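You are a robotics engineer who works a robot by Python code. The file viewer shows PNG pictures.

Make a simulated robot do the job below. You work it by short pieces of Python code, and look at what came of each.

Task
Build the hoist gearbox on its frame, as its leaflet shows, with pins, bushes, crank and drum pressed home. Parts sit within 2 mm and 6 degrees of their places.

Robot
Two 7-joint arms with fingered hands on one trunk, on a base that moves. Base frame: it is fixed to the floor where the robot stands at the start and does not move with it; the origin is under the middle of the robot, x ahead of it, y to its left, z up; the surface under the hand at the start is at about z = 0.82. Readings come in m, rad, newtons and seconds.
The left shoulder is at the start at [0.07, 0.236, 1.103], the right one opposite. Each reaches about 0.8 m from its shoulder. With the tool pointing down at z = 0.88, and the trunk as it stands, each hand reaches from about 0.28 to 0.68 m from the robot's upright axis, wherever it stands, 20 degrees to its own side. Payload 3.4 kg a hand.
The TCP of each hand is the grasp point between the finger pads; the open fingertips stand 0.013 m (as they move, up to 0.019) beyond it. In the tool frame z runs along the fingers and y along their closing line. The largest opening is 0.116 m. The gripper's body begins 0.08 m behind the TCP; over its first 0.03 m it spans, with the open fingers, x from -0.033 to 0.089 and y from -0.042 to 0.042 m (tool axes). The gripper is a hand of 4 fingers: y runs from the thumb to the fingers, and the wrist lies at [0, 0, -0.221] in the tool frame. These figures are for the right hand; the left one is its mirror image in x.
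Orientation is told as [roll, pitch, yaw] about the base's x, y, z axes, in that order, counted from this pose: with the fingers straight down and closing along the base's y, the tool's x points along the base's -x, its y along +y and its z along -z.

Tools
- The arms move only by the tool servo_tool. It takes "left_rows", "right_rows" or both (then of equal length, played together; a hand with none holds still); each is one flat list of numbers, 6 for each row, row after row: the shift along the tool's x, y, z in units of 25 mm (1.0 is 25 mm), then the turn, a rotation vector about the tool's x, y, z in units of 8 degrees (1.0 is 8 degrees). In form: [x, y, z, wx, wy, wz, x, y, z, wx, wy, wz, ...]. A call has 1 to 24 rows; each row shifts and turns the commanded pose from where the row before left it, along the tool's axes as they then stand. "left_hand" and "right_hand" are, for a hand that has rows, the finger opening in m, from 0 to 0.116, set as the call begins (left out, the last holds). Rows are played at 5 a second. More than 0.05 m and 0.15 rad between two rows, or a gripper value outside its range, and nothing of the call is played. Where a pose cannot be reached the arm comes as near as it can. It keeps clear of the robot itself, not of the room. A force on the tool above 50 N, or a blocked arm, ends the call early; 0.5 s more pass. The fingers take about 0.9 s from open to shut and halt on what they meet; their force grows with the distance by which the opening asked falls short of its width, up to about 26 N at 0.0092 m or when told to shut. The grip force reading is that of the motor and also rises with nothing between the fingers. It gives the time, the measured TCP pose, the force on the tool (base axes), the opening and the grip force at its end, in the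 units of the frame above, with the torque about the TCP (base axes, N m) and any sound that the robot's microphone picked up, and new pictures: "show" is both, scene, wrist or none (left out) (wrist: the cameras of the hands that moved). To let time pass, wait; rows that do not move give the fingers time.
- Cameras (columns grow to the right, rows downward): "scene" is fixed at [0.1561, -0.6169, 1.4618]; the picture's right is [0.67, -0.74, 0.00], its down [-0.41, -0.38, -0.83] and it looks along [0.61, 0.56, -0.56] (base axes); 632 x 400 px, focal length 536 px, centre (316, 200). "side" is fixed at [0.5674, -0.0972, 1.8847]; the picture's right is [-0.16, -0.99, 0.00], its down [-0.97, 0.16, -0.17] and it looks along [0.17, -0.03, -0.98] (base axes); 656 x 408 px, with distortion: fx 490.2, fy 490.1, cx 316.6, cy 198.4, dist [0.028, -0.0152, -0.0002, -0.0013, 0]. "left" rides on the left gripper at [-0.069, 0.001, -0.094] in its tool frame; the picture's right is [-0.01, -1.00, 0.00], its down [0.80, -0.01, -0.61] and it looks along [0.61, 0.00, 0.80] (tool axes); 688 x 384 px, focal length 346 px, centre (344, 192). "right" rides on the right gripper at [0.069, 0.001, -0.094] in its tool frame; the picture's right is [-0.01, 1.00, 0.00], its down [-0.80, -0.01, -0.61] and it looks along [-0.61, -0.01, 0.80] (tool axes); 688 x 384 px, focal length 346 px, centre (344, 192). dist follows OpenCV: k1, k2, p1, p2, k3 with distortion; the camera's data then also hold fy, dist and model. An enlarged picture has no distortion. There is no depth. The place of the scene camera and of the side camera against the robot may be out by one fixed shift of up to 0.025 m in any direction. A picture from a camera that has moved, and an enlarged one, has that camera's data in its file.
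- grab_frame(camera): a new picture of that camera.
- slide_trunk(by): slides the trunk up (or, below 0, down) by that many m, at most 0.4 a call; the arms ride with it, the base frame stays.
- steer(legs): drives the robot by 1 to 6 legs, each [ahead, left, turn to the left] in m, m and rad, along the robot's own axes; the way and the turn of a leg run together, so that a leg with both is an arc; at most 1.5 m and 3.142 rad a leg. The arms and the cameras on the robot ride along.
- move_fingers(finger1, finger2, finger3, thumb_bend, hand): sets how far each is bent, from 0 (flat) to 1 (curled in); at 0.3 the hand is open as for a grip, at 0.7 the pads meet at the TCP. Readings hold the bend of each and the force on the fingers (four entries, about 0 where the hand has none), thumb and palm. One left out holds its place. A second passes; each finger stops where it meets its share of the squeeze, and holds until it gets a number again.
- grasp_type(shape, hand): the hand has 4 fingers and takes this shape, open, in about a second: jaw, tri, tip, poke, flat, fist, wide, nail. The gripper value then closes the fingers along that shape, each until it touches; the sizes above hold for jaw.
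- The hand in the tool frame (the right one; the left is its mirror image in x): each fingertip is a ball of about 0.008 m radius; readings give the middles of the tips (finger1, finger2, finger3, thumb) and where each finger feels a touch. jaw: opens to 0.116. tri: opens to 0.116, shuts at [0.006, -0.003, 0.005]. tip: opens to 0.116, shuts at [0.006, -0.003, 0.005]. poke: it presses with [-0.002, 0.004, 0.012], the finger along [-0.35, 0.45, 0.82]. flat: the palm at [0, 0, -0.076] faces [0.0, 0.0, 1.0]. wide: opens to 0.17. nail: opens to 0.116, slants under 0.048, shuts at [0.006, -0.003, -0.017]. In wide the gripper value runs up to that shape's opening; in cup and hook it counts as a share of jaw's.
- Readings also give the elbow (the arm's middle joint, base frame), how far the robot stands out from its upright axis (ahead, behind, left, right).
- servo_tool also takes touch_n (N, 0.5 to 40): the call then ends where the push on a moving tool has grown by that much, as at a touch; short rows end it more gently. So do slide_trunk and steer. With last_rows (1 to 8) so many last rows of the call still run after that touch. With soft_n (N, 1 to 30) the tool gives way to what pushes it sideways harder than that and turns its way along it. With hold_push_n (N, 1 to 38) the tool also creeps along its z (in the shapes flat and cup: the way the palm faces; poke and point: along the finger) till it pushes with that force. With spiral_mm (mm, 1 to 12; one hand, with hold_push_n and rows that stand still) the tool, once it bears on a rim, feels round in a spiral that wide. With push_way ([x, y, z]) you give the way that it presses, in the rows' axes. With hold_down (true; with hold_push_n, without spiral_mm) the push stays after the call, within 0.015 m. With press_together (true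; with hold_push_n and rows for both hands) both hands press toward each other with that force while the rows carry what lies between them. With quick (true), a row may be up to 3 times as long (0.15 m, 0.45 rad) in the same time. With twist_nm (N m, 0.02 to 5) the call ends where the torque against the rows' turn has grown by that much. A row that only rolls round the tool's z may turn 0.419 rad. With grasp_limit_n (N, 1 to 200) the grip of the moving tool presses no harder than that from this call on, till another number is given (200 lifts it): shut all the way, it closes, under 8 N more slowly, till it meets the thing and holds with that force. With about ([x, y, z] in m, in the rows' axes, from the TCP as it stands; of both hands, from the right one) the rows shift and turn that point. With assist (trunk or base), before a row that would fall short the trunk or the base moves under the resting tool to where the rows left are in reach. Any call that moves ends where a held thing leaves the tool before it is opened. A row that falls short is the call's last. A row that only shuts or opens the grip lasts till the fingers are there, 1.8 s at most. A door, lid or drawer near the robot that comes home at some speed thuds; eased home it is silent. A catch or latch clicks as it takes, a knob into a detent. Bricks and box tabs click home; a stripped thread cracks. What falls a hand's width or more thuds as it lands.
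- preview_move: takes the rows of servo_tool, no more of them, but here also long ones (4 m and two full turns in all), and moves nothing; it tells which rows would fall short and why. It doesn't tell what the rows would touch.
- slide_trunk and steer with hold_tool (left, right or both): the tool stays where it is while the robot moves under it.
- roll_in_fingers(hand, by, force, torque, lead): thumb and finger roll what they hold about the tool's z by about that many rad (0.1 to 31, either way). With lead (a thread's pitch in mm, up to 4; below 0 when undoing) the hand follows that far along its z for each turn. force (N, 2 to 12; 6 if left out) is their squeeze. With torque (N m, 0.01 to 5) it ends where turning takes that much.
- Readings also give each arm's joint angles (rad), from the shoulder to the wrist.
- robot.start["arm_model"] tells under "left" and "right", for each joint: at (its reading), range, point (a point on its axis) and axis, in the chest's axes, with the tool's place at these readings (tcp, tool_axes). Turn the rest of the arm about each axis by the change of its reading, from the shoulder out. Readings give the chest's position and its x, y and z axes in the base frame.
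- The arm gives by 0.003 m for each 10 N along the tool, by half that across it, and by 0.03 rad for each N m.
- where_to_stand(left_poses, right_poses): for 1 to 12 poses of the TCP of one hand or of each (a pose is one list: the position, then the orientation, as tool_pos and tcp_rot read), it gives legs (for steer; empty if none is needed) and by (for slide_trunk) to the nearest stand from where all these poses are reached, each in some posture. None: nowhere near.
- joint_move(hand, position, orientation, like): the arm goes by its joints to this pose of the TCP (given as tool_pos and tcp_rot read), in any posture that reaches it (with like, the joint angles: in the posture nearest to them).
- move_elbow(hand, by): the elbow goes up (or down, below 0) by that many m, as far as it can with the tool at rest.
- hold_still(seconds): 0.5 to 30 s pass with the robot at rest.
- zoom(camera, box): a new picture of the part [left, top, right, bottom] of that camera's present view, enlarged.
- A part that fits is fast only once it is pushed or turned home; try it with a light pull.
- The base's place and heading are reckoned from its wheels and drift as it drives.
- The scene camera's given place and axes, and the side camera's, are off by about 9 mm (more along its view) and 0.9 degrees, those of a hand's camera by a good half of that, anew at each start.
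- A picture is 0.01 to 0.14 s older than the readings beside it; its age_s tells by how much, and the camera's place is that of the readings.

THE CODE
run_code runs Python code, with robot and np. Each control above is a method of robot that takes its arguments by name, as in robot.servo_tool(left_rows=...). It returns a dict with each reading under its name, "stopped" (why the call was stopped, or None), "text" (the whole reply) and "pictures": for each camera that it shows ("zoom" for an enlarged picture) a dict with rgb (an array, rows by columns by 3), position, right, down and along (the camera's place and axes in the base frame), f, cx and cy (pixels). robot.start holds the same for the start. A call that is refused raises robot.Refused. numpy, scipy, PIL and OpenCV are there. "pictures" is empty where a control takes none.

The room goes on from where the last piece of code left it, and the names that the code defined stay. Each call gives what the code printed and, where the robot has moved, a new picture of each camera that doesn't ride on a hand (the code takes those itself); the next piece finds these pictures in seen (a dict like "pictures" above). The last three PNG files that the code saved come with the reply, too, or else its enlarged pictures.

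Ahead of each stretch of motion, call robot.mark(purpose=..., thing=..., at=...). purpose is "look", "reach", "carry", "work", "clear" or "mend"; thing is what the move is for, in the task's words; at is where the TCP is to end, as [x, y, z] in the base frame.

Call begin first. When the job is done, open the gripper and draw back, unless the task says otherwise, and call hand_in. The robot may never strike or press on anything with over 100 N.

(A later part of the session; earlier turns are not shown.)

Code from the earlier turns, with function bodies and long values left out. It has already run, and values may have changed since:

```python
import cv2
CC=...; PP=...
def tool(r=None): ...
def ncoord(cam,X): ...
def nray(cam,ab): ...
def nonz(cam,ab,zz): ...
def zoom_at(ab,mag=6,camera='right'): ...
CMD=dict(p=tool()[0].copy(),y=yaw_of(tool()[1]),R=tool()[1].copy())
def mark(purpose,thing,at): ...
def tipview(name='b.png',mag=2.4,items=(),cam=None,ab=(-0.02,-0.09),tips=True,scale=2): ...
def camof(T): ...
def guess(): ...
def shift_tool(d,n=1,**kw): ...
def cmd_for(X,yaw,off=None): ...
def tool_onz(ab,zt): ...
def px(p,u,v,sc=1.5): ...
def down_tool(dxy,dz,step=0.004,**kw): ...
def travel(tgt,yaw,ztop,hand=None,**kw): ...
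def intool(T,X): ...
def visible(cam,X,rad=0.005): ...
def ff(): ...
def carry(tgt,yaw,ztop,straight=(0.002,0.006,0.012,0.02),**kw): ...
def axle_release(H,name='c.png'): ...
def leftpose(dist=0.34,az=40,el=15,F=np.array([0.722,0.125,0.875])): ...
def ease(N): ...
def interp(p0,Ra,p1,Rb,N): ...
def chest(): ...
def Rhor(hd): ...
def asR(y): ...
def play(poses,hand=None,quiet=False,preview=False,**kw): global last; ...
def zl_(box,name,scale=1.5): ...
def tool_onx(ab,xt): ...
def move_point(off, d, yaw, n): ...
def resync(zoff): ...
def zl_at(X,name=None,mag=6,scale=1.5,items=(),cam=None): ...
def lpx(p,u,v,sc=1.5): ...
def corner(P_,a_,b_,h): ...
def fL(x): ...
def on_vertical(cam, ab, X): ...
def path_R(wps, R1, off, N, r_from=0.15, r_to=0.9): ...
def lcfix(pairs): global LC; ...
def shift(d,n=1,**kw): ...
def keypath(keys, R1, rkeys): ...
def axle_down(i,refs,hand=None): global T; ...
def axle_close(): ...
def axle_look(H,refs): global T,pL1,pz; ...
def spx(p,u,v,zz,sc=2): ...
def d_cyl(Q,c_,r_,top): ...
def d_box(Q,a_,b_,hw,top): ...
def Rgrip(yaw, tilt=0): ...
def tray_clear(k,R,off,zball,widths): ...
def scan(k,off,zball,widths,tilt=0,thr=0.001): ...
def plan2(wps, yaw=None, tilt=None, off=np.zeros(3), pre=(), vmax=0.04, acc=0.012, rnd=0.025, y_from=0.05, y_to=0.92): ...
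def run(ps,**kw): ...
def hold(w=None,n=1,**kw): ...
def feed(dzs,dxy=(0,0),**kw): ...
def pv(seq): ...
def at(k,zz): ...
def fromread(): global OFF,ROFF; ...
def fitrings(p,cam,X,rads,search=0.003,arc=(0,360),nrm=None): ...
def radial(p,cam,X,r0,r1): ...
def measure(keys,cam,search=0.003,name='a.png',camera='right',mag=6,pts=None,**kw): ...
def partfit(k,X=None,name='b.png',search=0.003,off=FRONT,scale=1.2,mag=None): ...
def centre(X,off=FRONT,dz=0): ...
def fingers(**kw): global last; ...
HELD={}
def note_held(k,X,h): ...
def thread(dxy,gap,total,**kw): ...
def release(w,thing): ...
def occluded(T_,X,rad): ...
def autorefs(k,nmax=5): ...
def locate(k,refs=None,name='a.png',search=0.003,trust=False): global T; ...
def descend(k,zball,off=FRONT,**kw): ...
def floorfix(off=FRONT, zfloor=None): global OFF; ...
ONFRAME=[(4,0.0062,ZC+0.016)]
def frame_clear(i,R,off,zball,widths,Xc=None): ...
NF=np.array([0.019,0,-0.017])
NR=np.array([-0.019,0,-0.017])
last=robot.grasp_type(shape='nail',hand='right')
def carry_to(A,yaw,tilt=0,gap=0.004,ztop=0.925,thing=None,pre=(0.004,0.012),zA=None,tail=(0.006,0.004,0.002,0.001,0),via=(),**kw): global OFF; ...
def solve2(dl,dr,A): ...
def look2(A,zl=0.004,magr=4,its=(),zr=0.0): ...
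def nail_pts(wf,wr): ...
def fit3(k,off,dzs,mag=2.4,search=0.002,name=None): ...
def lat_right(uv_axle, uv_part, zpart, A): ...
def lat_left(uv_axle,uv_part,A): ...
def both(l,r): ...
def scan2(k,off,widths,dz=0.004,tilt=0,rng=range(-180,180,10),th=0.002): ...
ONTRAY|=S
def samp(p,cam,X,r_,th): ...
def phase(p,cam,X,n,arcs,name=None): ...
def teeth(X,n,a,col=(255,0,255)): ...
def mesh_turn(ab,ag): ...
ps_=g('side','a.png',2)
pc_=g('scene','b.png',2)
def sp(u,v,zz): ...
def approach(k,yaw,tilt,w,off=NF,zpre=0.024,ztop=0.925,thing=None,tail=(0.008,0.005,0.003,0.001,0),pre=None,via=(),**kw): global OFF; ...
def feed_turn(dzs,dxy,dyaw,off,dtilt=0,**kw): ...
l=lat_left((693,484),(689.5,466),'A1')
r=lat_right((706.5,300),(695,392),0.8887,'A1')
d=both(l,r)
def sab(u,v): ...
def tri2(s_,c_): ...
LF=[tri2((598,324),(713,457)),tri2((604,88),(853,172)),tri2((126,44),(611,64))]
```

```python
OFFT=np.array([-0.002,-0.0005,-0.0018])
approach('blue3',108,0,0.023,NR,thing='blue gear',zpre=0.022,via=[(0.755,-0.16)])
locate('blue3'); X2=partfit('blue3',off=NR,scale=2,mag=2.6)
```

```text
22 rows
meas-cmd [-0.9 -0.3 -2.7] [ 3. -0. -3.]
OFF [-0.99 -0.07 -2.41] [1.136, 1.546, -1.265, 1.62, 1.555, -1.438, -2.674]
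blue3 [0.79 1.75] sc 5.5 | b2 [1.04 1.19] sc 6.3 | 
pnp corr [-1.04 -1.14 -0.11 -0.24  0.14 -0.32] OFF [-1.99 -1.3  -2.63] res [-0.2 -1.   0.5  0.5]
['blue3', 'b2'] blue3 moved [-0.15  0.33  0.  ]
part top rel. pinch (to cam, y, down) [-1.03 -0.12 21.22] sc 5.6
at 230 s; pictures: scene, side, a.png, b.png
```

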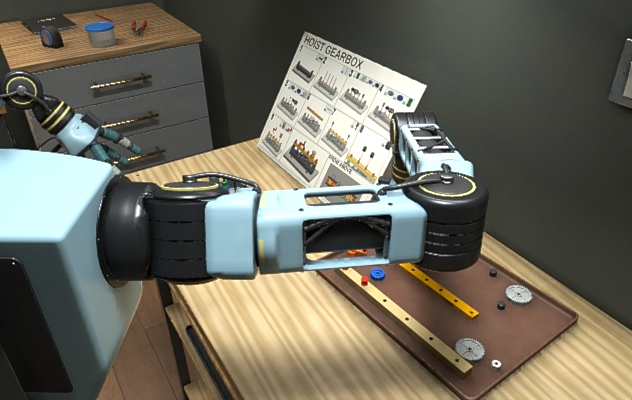

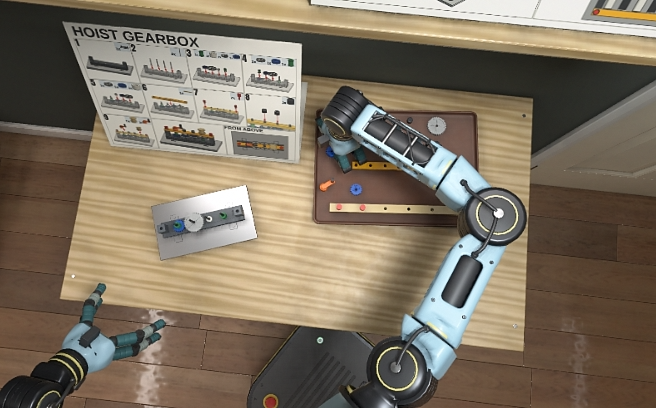

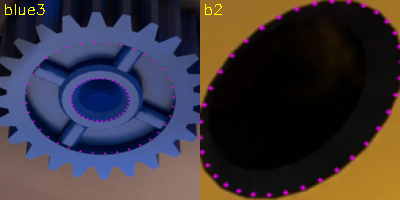

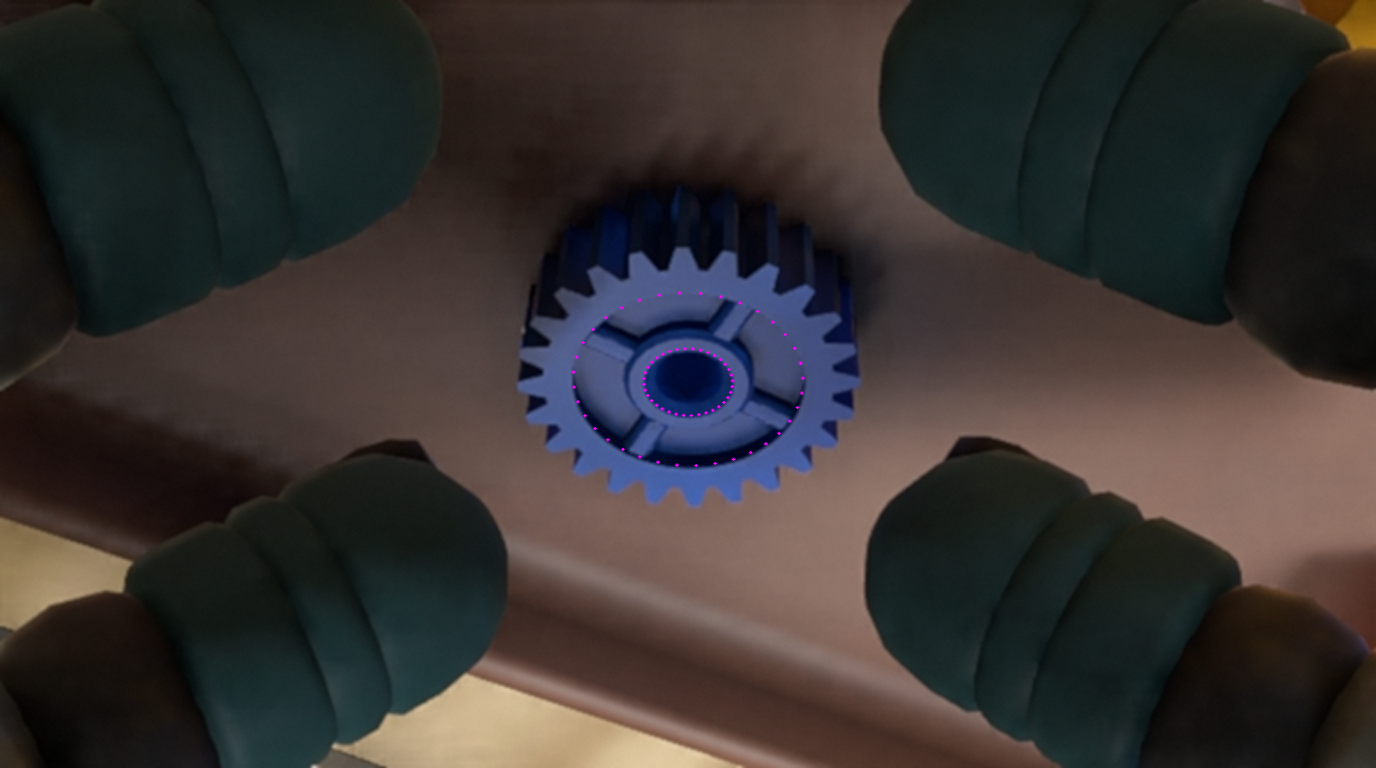

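```python
def take(k,off,w,dz=0.0042,lim=10,thing=None,dest=None,mag=2.4,tol=0.0016):
    descend(k,PP[k][2]+dz,off,quiet=True)
    if last['stopped']: return False
    X2=partfit(k,off=off,mag=mag,scale=1.2,name='a.png'); T_=guess(); v=(X2-(T_[0]+T_[1]@off))[:2]
    if np.linalg.norm(v)>tol: print('off centre'); return False
    feed([0,0,0,0],dxy=0.7*v,hand=w,grasp_limit_n=lim)
    mark('carry',thing or k,dest)
    feed([-0.002,-0.004,-0.006,-0.004]); return True
if take('blue3',NR,0.007,thing='blue gear',dest=[0.708,0.124,0.868]):
    top=fit3('blue3',NR,[0.005,0.006,0.007],name='b.png')
```

```text
move [ -0.23   1.16 -17.02]
meas-cmd [-2.6 -0.7 -1.8] [ 3. -0. -3.]
part top rel. pinch (to cam, y, down) [1.46 0.24 4.2 ] sc 5.6
clock: 232.4 ; tool_pos: [0.835, -0.1971, 0.8188] ; tcp_rot: [-0.003, -0.005, 1.882] ; force: [0.4, -0.9, 2.1] ; mean force: [0.05, -0.22, 1.79] ; moment: [0.05, 0.03, -0.04] ; width: 0.0103 ; grasp_force: 8.5 ; finger forces: [0.0, 6.3, 6.4, 0.0, 0.0, 0.0] ; fingertips: [[0.0198, 0.0088, -0.0207], [-0.0189, 0.0151, -0.0182], [-0.019, -0.0139, -0.0178], [0.019, -0.0106, -0.0188]] ; touch: [-, [-0.0189, 0.0119, -0.0107], [-0.0193, -0.0115, -0.01], -] ; joint angles: [1.108, 1.534, -1.281, 1.604, 1.552, -1.393, -2.676] ; right joints allow a turn about the tool's z of: [5.585, -0.349]
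meas-cmd [-1.3 -1.5 -2. ] [ 6. -1. -3.]
clock: 233.9 ; tool_pos: [0.8353, -0.1955, 0.835] ; tcp_rot: [-0.001, -0.003, 1.882] ; force: [0.3, -0.4, -0.2] ; moment: [0.03, 0.01, 0.01] ; width: 0.0089 ; grasp_force: 0.1 ; finger forces: [0.0, 4.9, 5.0, 0.0, 0.0, 0.0] ; fingertips: [[0.0198, 0.0088, -0.0207], [-0.0189, 0.0157, -0.0171], [-0.0192, -0.0146, -0.0167], [0.0186, -0.0101, -0.0189]] ; touch: [-, [-0.0195, 0.0125, -0.009], [-0.0194, -0.0112, -0.0091], -] ; joint angles: [1.126, 1.545, -1.257, 1.621, 1.555, -1.436, -2.672] ; right joints allow a turn about the tool's z of: [5.585, -0.349]
meas-cmd [-1.   0.1 -1.8] [ 3. -0. -3.]
5.0 [-17.95   0.54 -12.  ] 5.43
6.0 [-18.9   0.4 -11. ] 5.44
7.0 [-19.8    0.54 -10.  ] 5.45
at 234 s; pictures: scene, side, a.png, b.png
```

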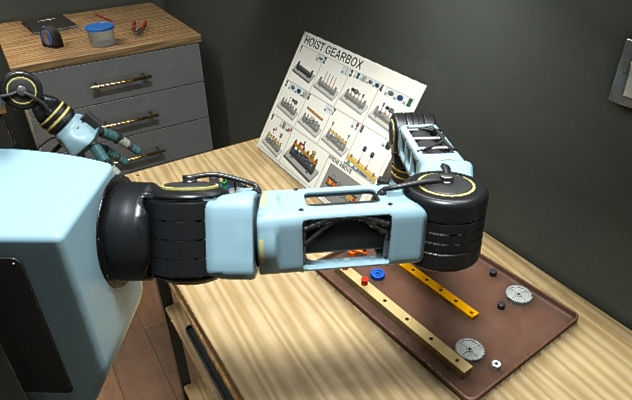

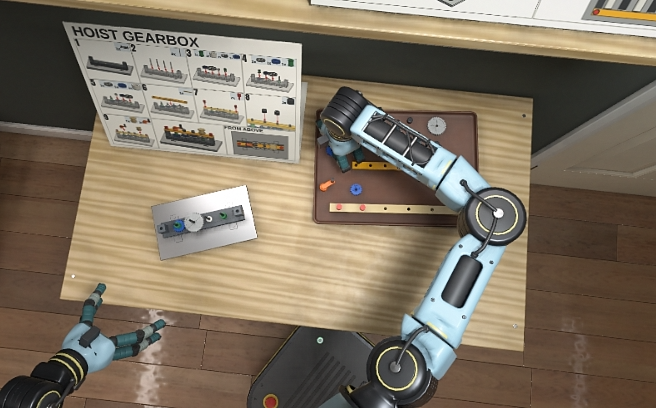

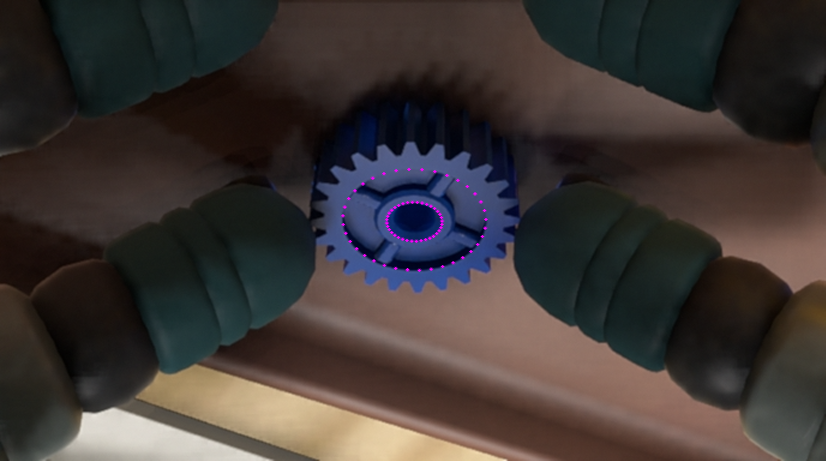

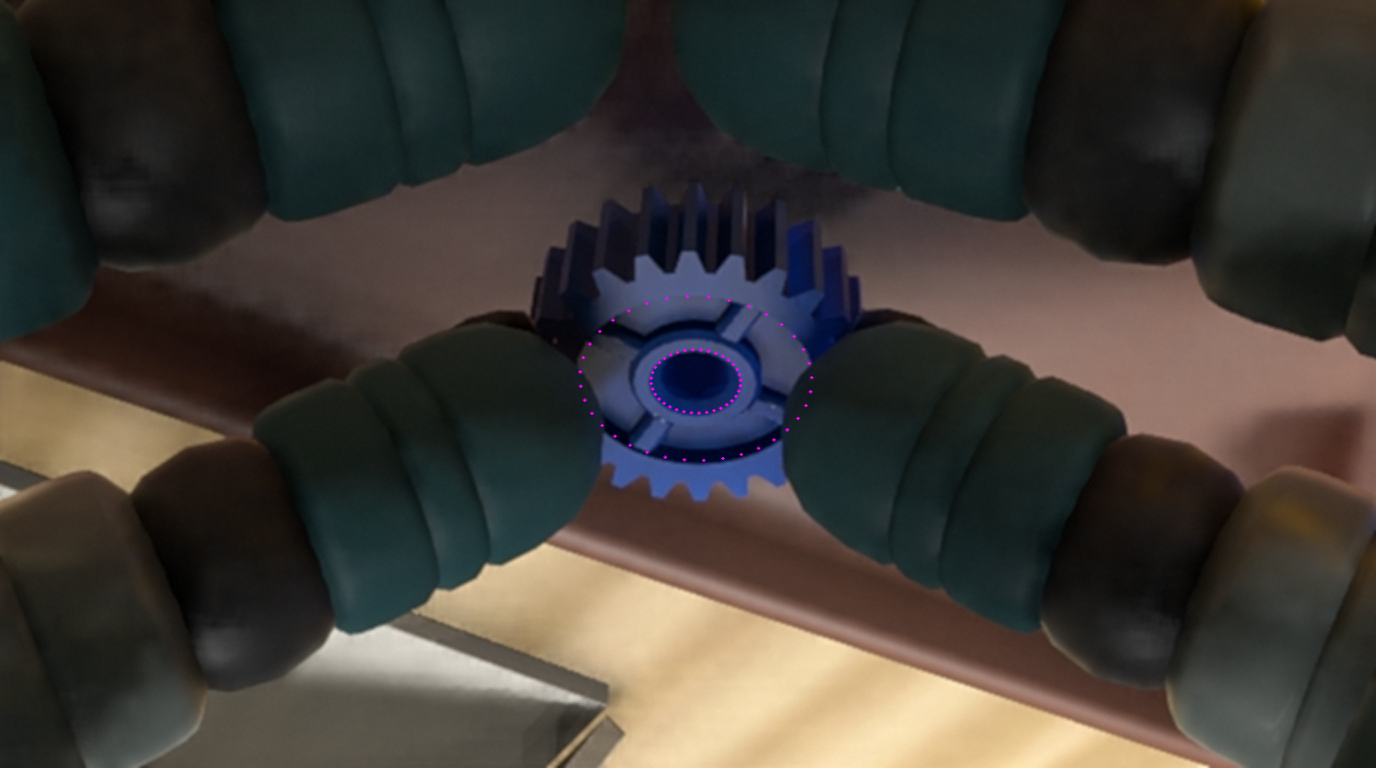

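```python
ONTRAY.discard('blue3'); HELD.update(k='blue3',top=np.array([-0.019,0.0004,-0.011]),h=0.008)
OFFF=np.array([0.0021,0.0006,-0.0012])
carry_to('A2',42,gap=0.004,thing='blue gear',pre=(0.005,),via=[(0.76,-0.14)])
look2('A2',magr=2.8,zl=0.004)
```

```text
20 rows
clock: 238.7 ; tool_pos: [0.7046, 0.1227, 0.8879] ; tcp_rot: [0.0, 0.0, 0.732] ; force: [-0.1, 0.4, -0.1] ; moment: [0.03, -0.04, 0.0] ; width: 0.0078 ; grasp_force: 0.1 ; finger forces: [0.1, 21.5, 21.6, 0.0, 0.0, 0.0] ; fingertips: [[0.0186, 0.0111, -0.0171], [-0.0193, 0.0138, -0.0163], [-0.0193, -0.0146, -0.0155], [0.0191, -0.0125, -0.0166]] ; touch: [-, [-0.0202, 0.0108, -0.0078], [-0.0193, -0.0117, -0.0083], -] ; joint angles: [1.36, 0.705, -1.276, 1.58, 1.407, -1.726, -0.759] ; right joints allow a turn about the tool's z of: [3.84, -2.094]
meas-cmd [-0.7 -0.8 -1.3] [ 0.  0. -1.]
OFF [ 0.47 -0.02 -1.27]
at 239 s; pictures: scene, side, a.png, b.png
```

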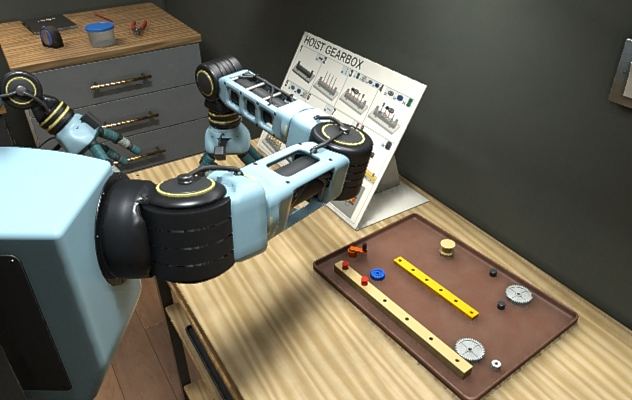

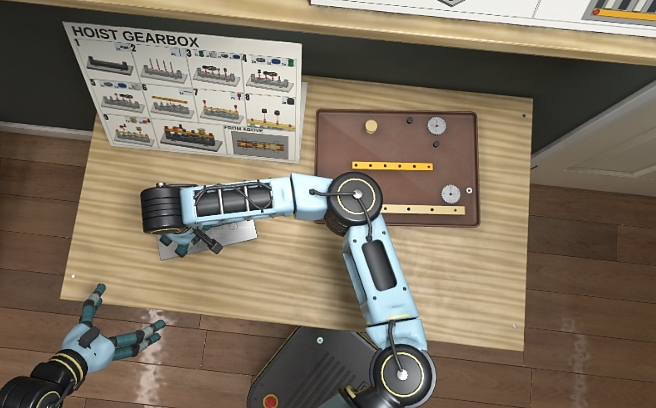

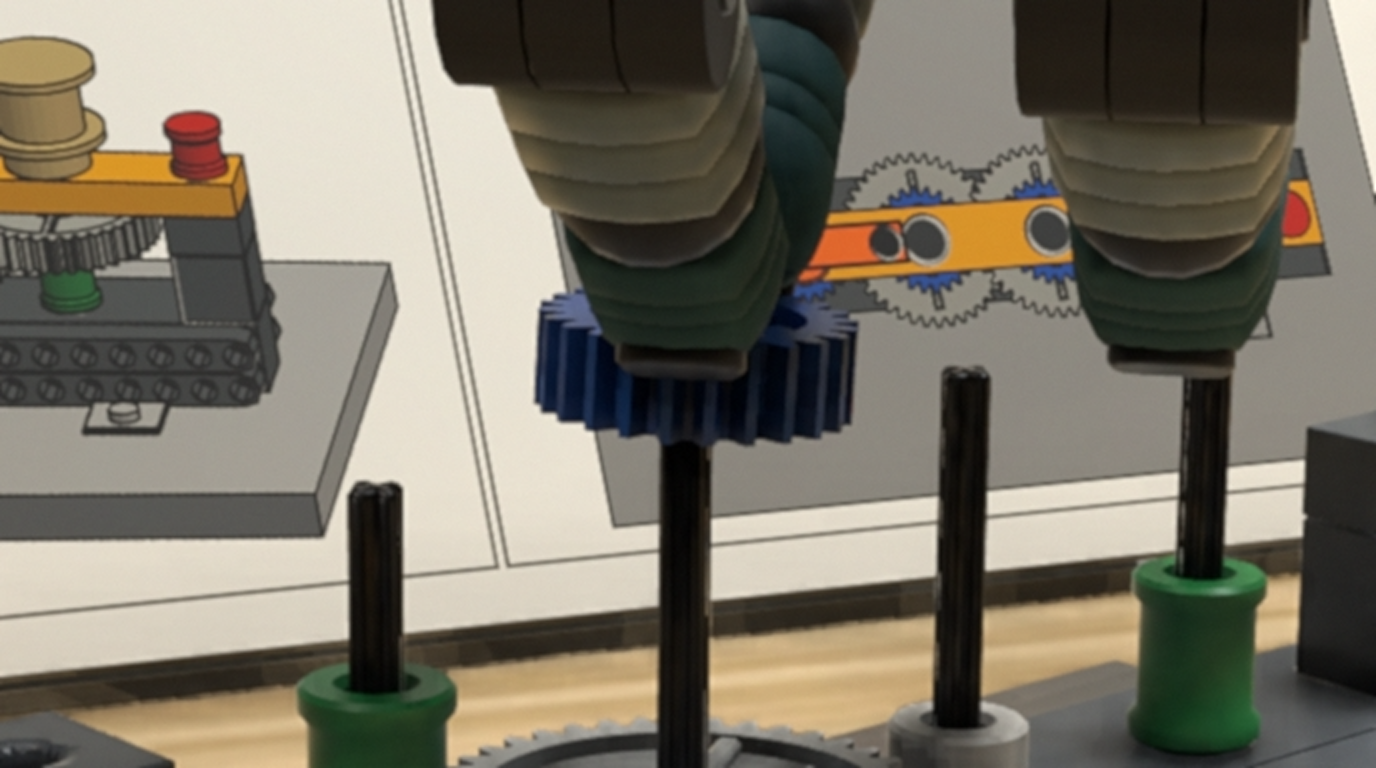

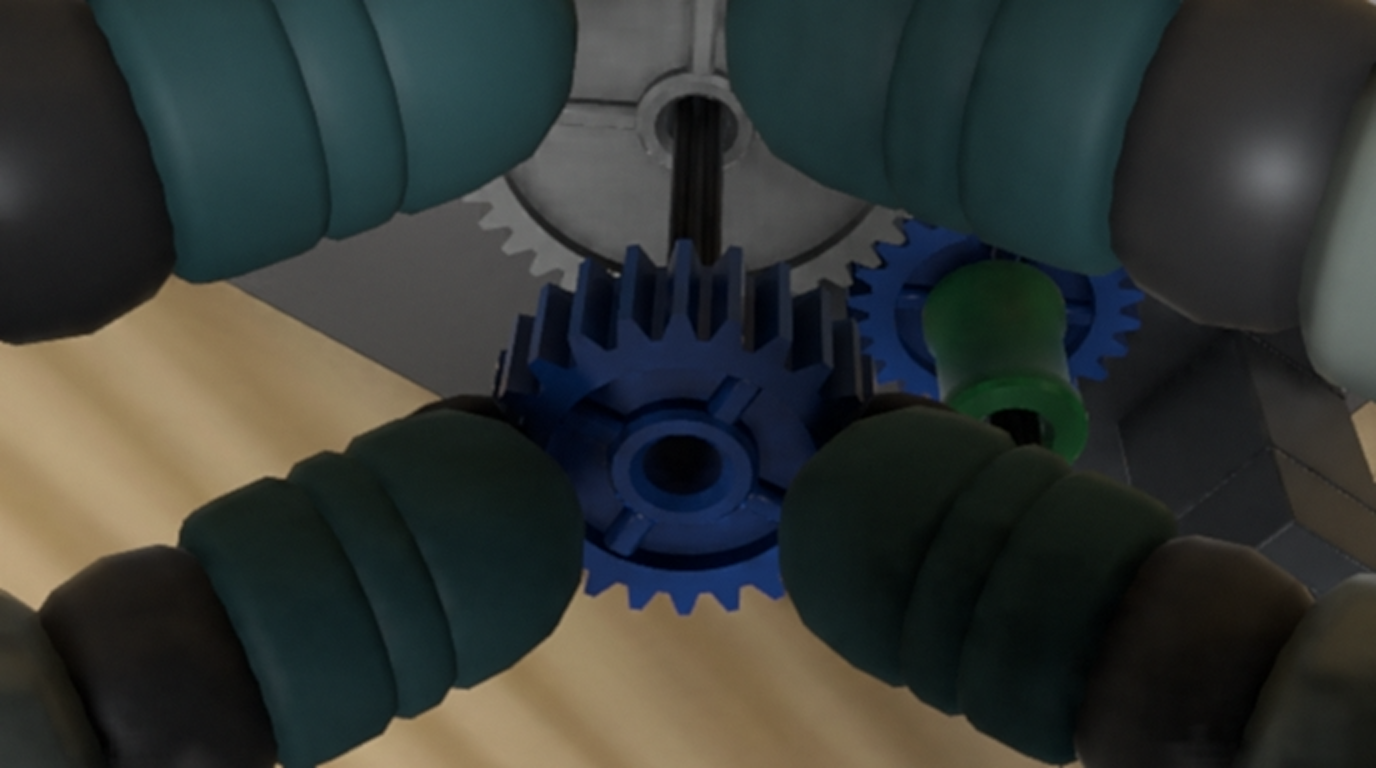

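```python
l=lat_left((686,430),(694,411),'A2'); r=lat_right((696,240),(683,469),0.8967,'A2'); d=both(l,r)
if np.linalg.norm(d)<0.0012:
    feed([0.0002,0.0006]+[0.0008]*5+[0.002,0.003,0.003,0.002,0.001],dxy=d,touch_n=3)
    look2('A2',zl=-0.008,magr=2.6)
```

```text
left: axle z 0.8871 side -0.10 ; part z 0.8887 side 0.54 ; gap 1.58
want left -0.64 right 0.30
dxy [0.27 0.6 ]
clock: 241.9 ; tool_pos: [0.7043, 0.1245, 0.8716] ; tcp_rot: [0.0, 0.0, 0.732] ; force: [0.5, 0.3, -0.2] ; moment: [-0.02, 0.01, -0.03] ; width: 0.0079 ; grasp_force: 0.2 ; finger forces: [0.0, 28.0, 28.0, 0.0, 0.1, 0.0] ; fingertips: [[0.0186, 0.0111, -0.0171], [-0.0193, 0.0138, -0.0163], [-0.0193, -0.0146, -0.0155], [0.0191, -0.0125, -0.0166]] ; touch: [-, [-0.0203, 0.0108, -0.008], [-0.0189, -0.0122, -0.0064], -] ; joint angles: [1.332, 0.703, -1.286, 1.573, 1.386, -1.696, -0.764] ; right joints allow a turn about the tool's z of: [3.84, -2.094]
meas-cmd [-1.3  0.4 -1.8] [ 0.  0. -1.]
at 242 s; pictures: scene, side, a.png, b.png
```

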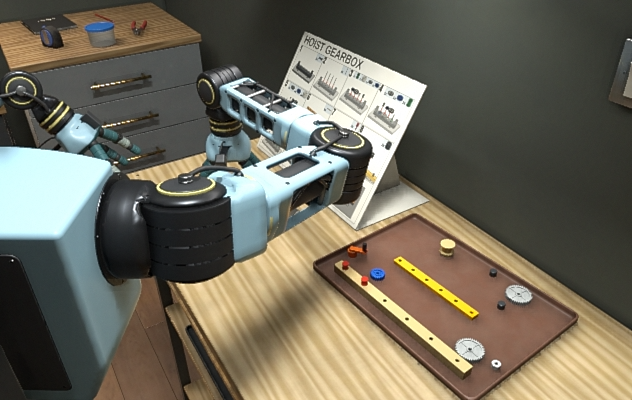

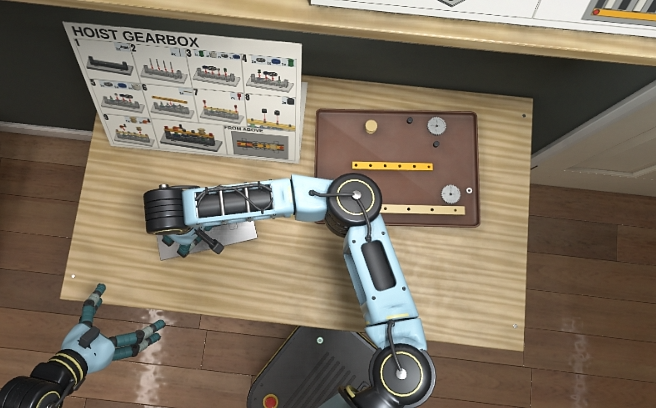

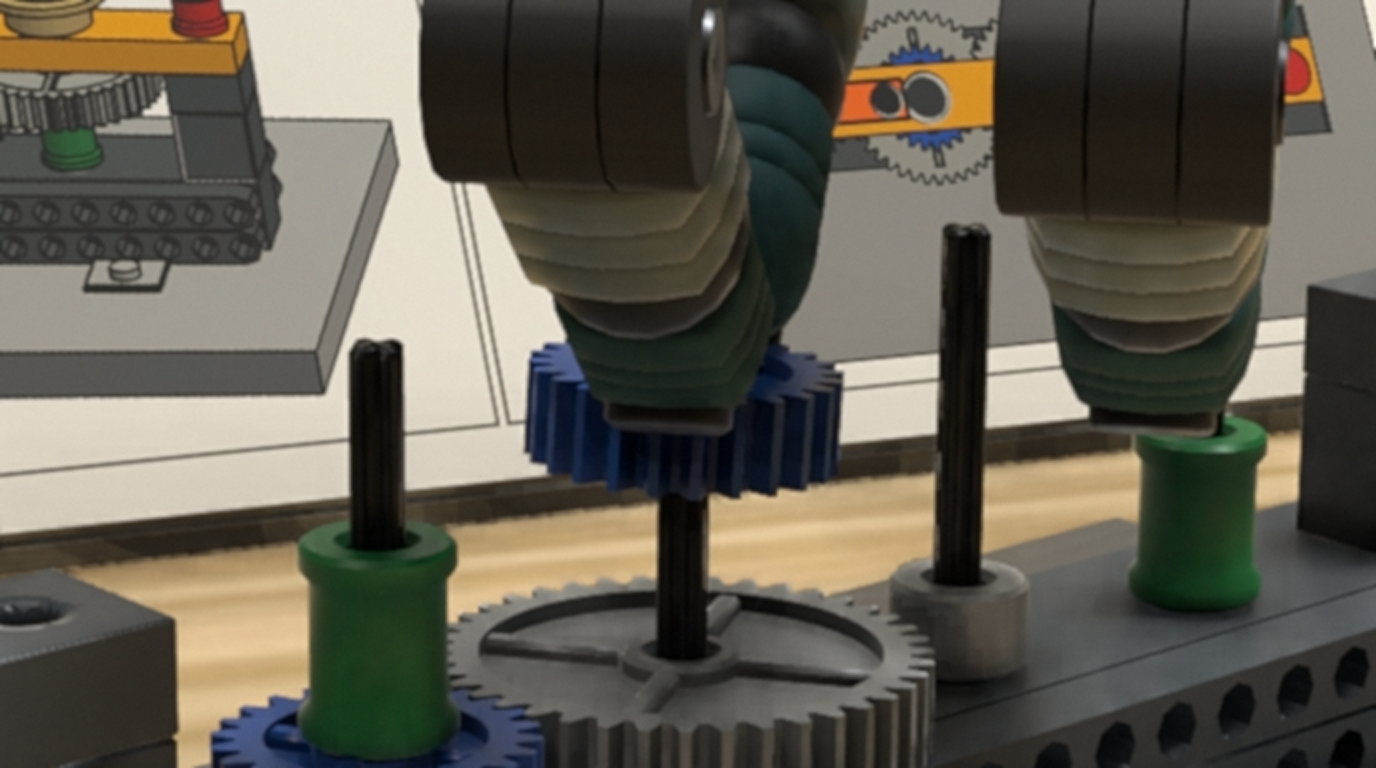

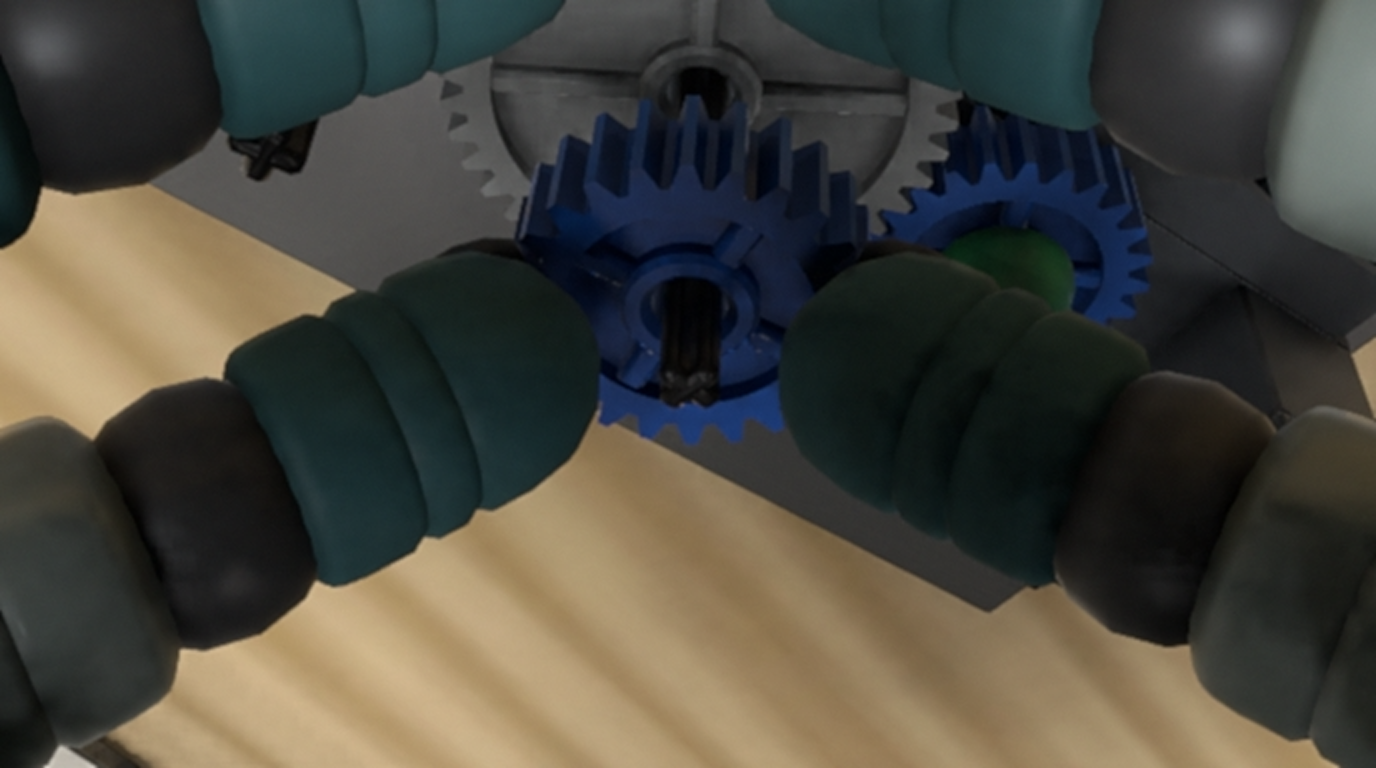

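```python
mark('clear','blue gear',CMD['p']+[0,0,0.03]); hold(0.038,n=1,grasp_limit_n=10,quiet=True)
ONFRAME.append((2,0.013,0.8637))
OFFT=np.array([-0.0022,-0.0008,-0.002])
approach('big3',-22,0,None,NF,thing='big gear',zpre=0.026)
zl_at(at('A2',0.866),'c.png',4,2)
locate('big3'); X2=partfit('big3',off=NF,scale=2,mag=1.8)
```

```text
meas-cmd [-1.3  0.4 -1.8] [ 0.  0. -1.]
25 rows
meas-cmd [-2.7 -0.4 -2.7] [ 2. -1. -6.]
OFF [-2.28 -0.17 -2.47] [1.244, 2.323, -1.6, 1.913, 1.696, -1.241, -0.909]
big3 [2.27 0.03] sc 4.7 | b4 [1.71 2.97] sc 3.0 | 
pnp corr [-0.37 -1.02 -2.19  0.18 -0.21 -1.68] OFF [-2.79 -1.25 -4.74] res [ 0.6 -3.6 -1.2  3.7]
['big3', 'b4'] big3 moved [ 0.77 -0.5   0.  ]
part top rel. pinch (to cam, y, down) [-1.28  0.35 23.26] sc 4.7
at 250 s; pictures: scene, side, c.png, a.png, b.png
```

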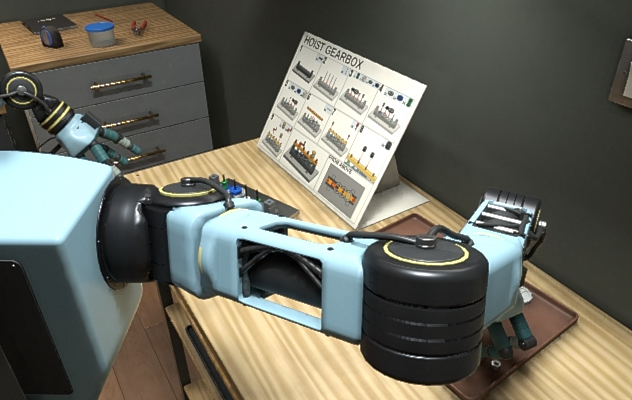

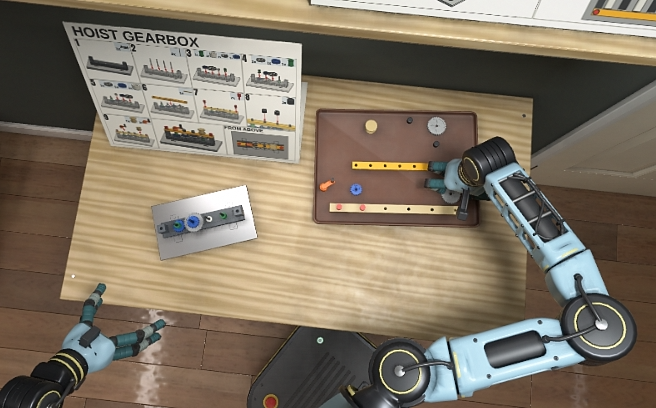

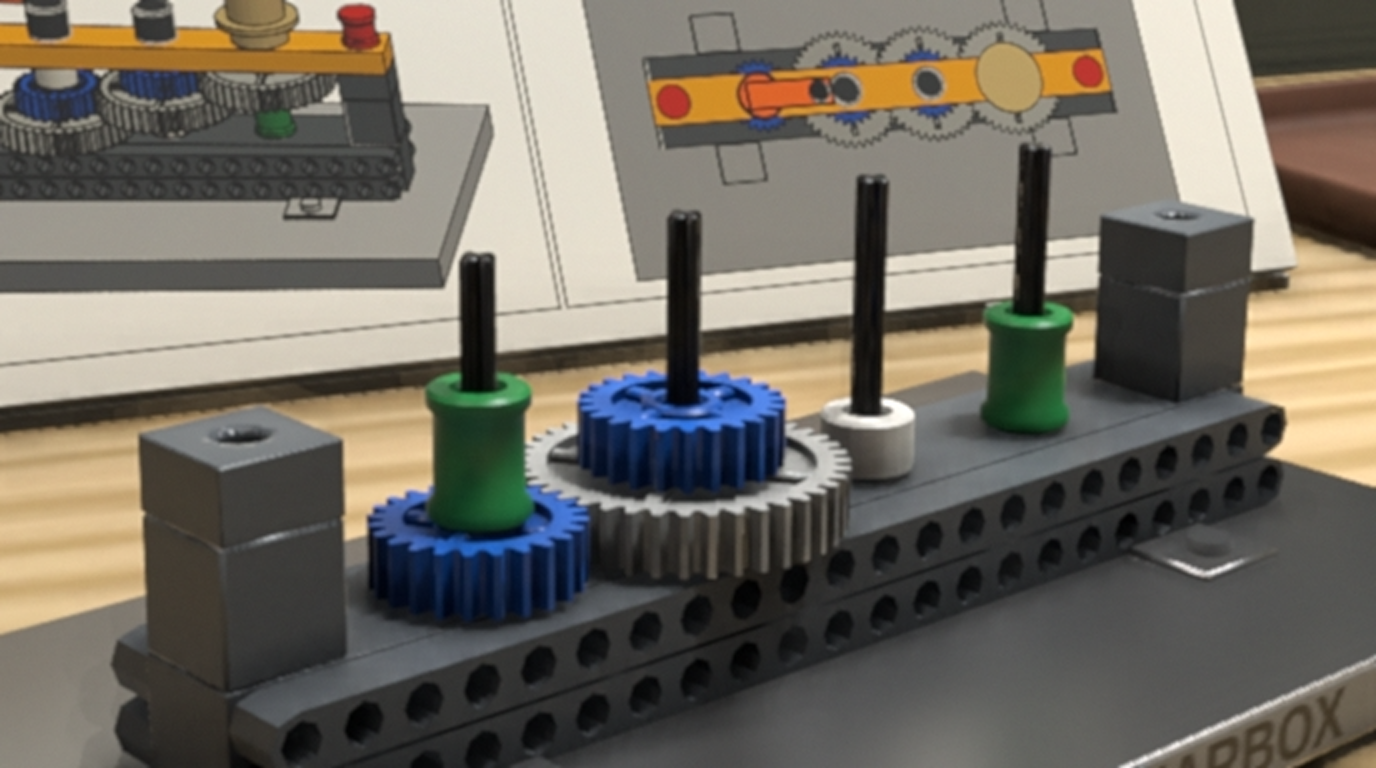

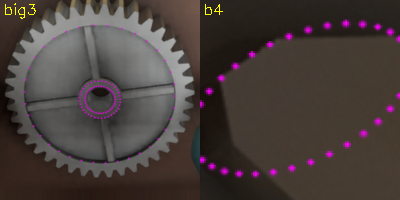

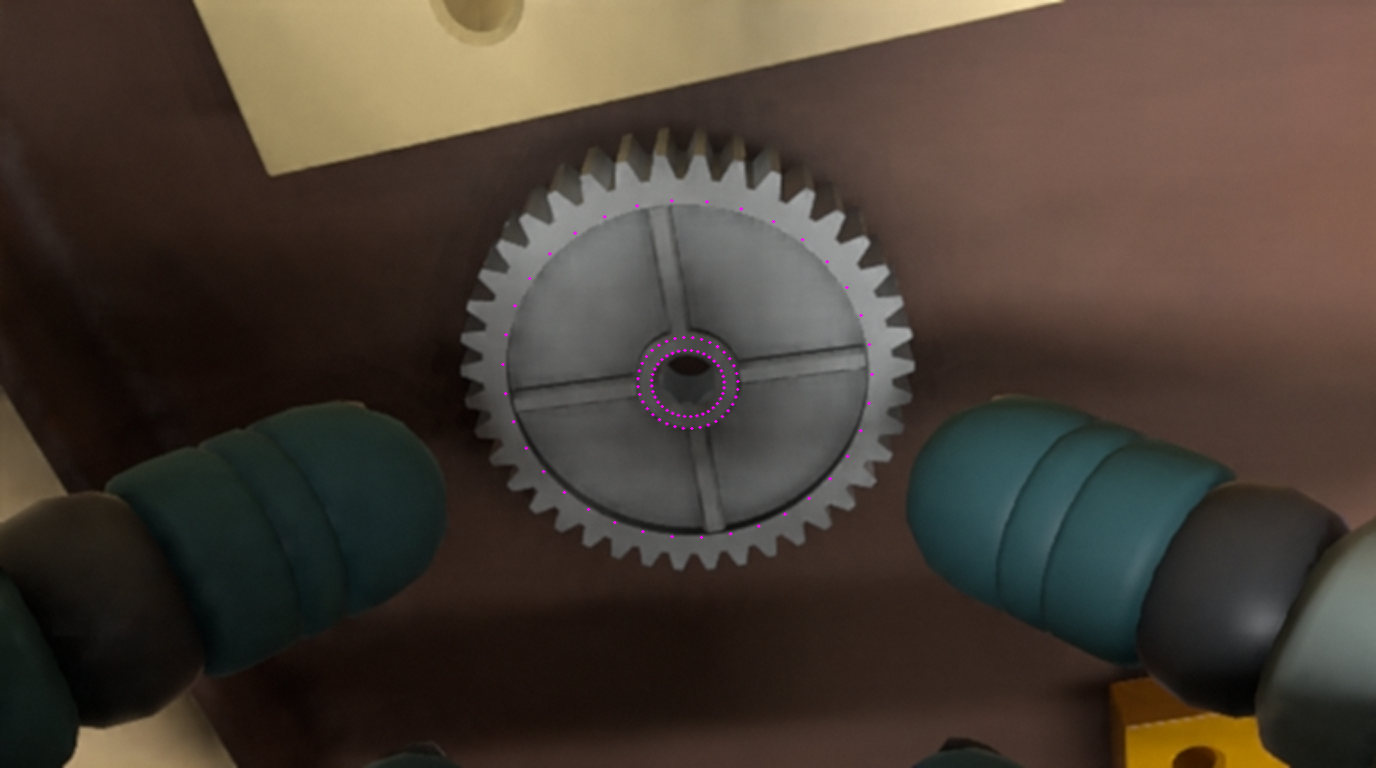

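```python
OFF=np.array([-0.0025,-0.0003,-0.0022]); ROFF=tool()[1]@CMD['R'].T
T_=guess(); cam=camof(T_); p=zoom_at(ncoord(cam,PP['big3'])[0],2.2)
for dz in (-0.003,-0.002,-0.001,0,0.001,0.002,0.003):
    X0_=nonz(cam,ncoord(cam,PP['big3'])[0],0.831+dz); X2,sc=fitrings(p,cam,X0_,(0.0169,),0.003); print(dz,X2.round(4),round(sc,2))
X2=partfit('big3',off=NF,scale=2,mag=1.8); PP['big3']=X2
tipview('a.png',mag=1,cam=cam,ab=(0,0),tips=False,items=[(PP['b6'],0.0033,(255,0,255)),(PP['white2'],0.0062,(255,0,255)),(at('co4',0.839),0.0033,(255,0,255)),(at('co3',0.839),0.0033,(255,0,255))]);
```

```text
-0.003 [ 0.6909 -0.4161  0.828 ] 5.14
-0.002 [ 0.6905 -0.4159  0.829 ] 5.45
-0.001 [ 0.6901 -0.4157  0.83  ] 5.29
0 [ 0.69   -0.4157  0.831 ] 6.02
0.001 [ 0.6897 -0.4155  0.832 ] 6.1
0.002 [ 0.6893 -0.4153  0.833 ] 5.95
0.003 [ 0.6888 -0.415   0.834 ] 4.17
part top rel. pinch (to cam, y, down) [-2.43  0.22 25.8 ] sc 4.5
at 250 s; pictures: b.png, a.png
```

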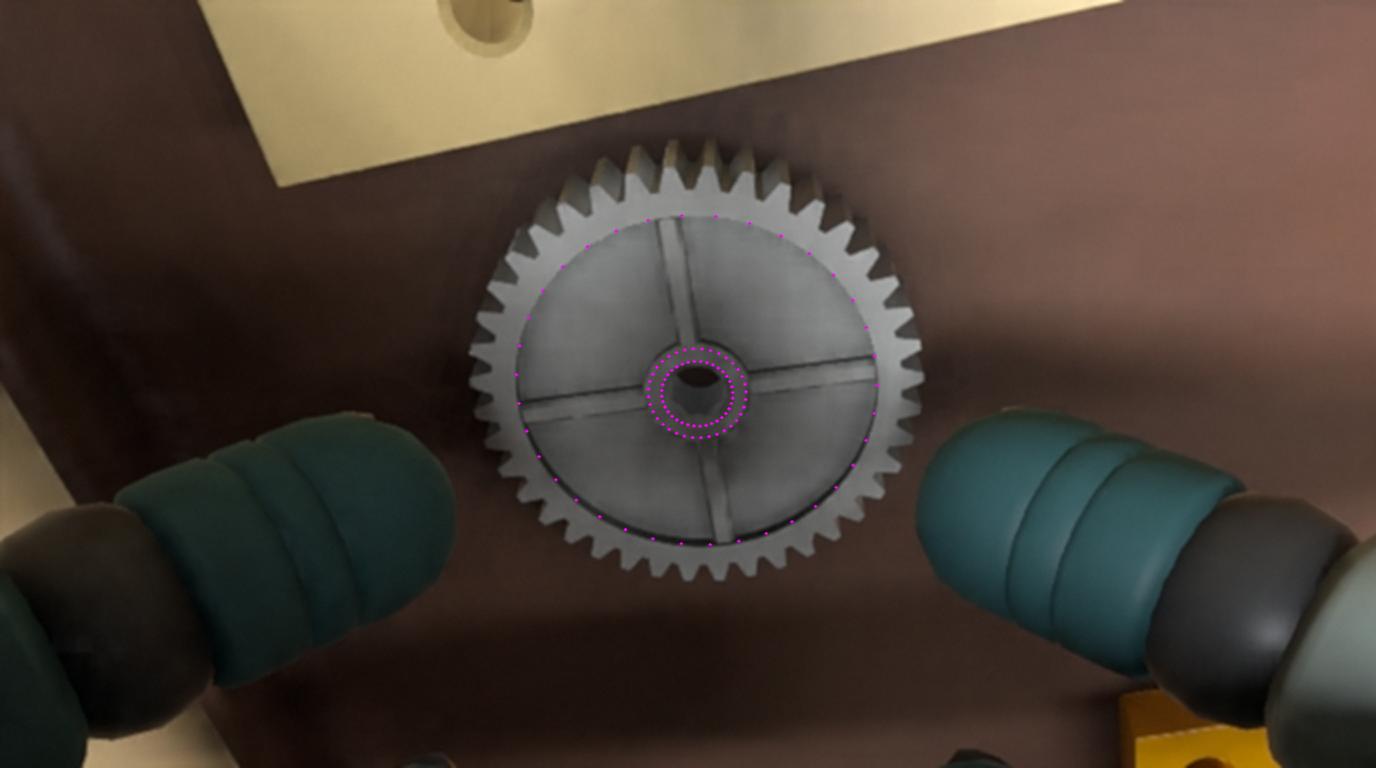

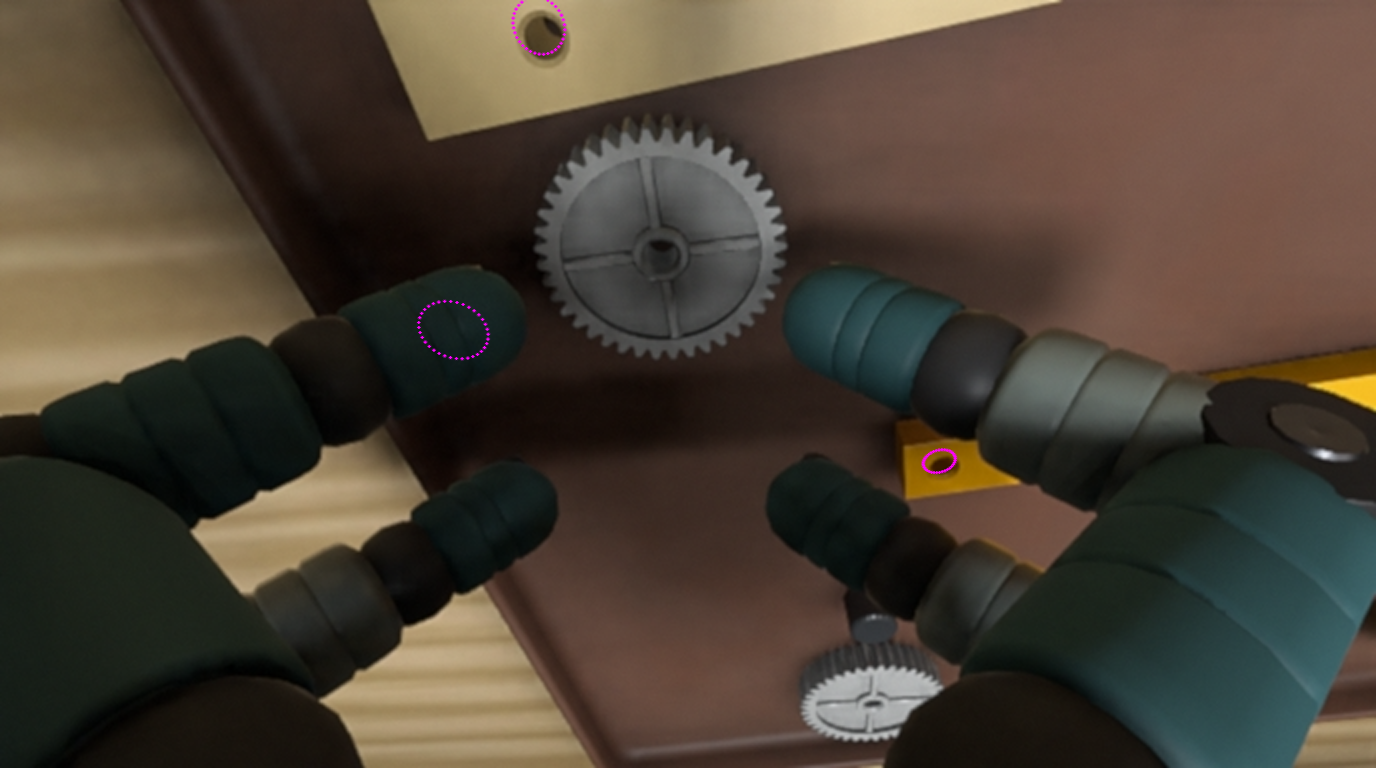

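```python
for k in ('white2',): PP[k]=PP[k]+[0.0018,0,0]
if take('big3',NF,0.016,dz=0.0047,thing='big gear',dest=[0.735,0.118,0.868],mag=1.7):
    top=fit3('big3',NF,[0.004,0.005,0.006,0.007],mag=1.7,name='b.png')
```

```text
move [  2.33  -0.7  -21.1 ]
meas-cmd [-3.7  0.4 -2.1] [ 2. -1. -6.]
part top rel. pinch (to cam, y, down) [ 0.05 -0.47  4.7 ] sc 4.5
clock: 252.6 ; tool_pos: [0.7054, -0.4231, 0.8208] ; tcp_rot: [0.002, 0.0, -0.39] ; force: [-1.2, -1.5, 3.3] ; mean force: [0.0, -0.72, 2.97] ; moment: [0.03, 0.04, 0.03] ; width: 0.0251 ; grasp_force: 10.1 ; finger forces: [9.3, 0.0, 0.0, 0.0, 10.6, 0.0] ; fingertips: [[0.0195, 0.0207, -0.0184], [-0.0189, 0.0145, -0.0214], [-0.0188, -0.0147, -0.021], [0.0186, -0.0219, -0.0178]] ; touch: [[0.019, 0.0192, -0.0103], -, -, [0.0175, -0.0198, -0.0097]] ; joint angles: [1.243, 2.29, -1.655, 1.89, 1.681, -1.189, -0.906] ; right joints allow a turn about the tool's z of: [3.84, -2.094]
meas-cmd [-4.5 -0.3 -0.1] [ 2. -1. -6.]
clock: 253.9 ; tool_pos: [0.7076, -0.4228, 0.8341] ; tcp_rot: [0.002, -0.002, -0.39] ; force: [0.5, -0.4, 0.5] ; moment: [0.01, 0.01, 0.02] ; width: 0.0235 ; grasp_force: 10.2 ; finger forces: [10.1, 0.0, 0.0, 0.0, 10.1, 0.1] ; fingertips: [[0.0195, 0.0207, -0.0184], [-0.0183, 0.0124, -0.0222], [-0.0189, -0.012, -0.0221], [0.0186, -0.0219, -0.0178]] ; touch: [[0.0194, 0.0196, -0.0099], -, -, [0.0178, -0.019, -0.0091]] ; joint angles: [1.262, 2.311, -1.618, 1.902, 1.684, -1.239, -0.908] ; right joints allow a turn about the tool's z of: [3.84, -2.094]
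meas-cmd [-2.3  0.  -2.8] [ 1. -3. -6.]
4.0 [ 20.07   0.29 -13.  ] 3.67
5.0 [ 19.24   0.19 -12.  ] 3.98
6.0 [ 18.71   0.11 -11.  ] 4.10
7.0 [ 18.17   0.1  -10.  ] 4.03
at 254 s; pictures: scene, side, a.png, b.png
```

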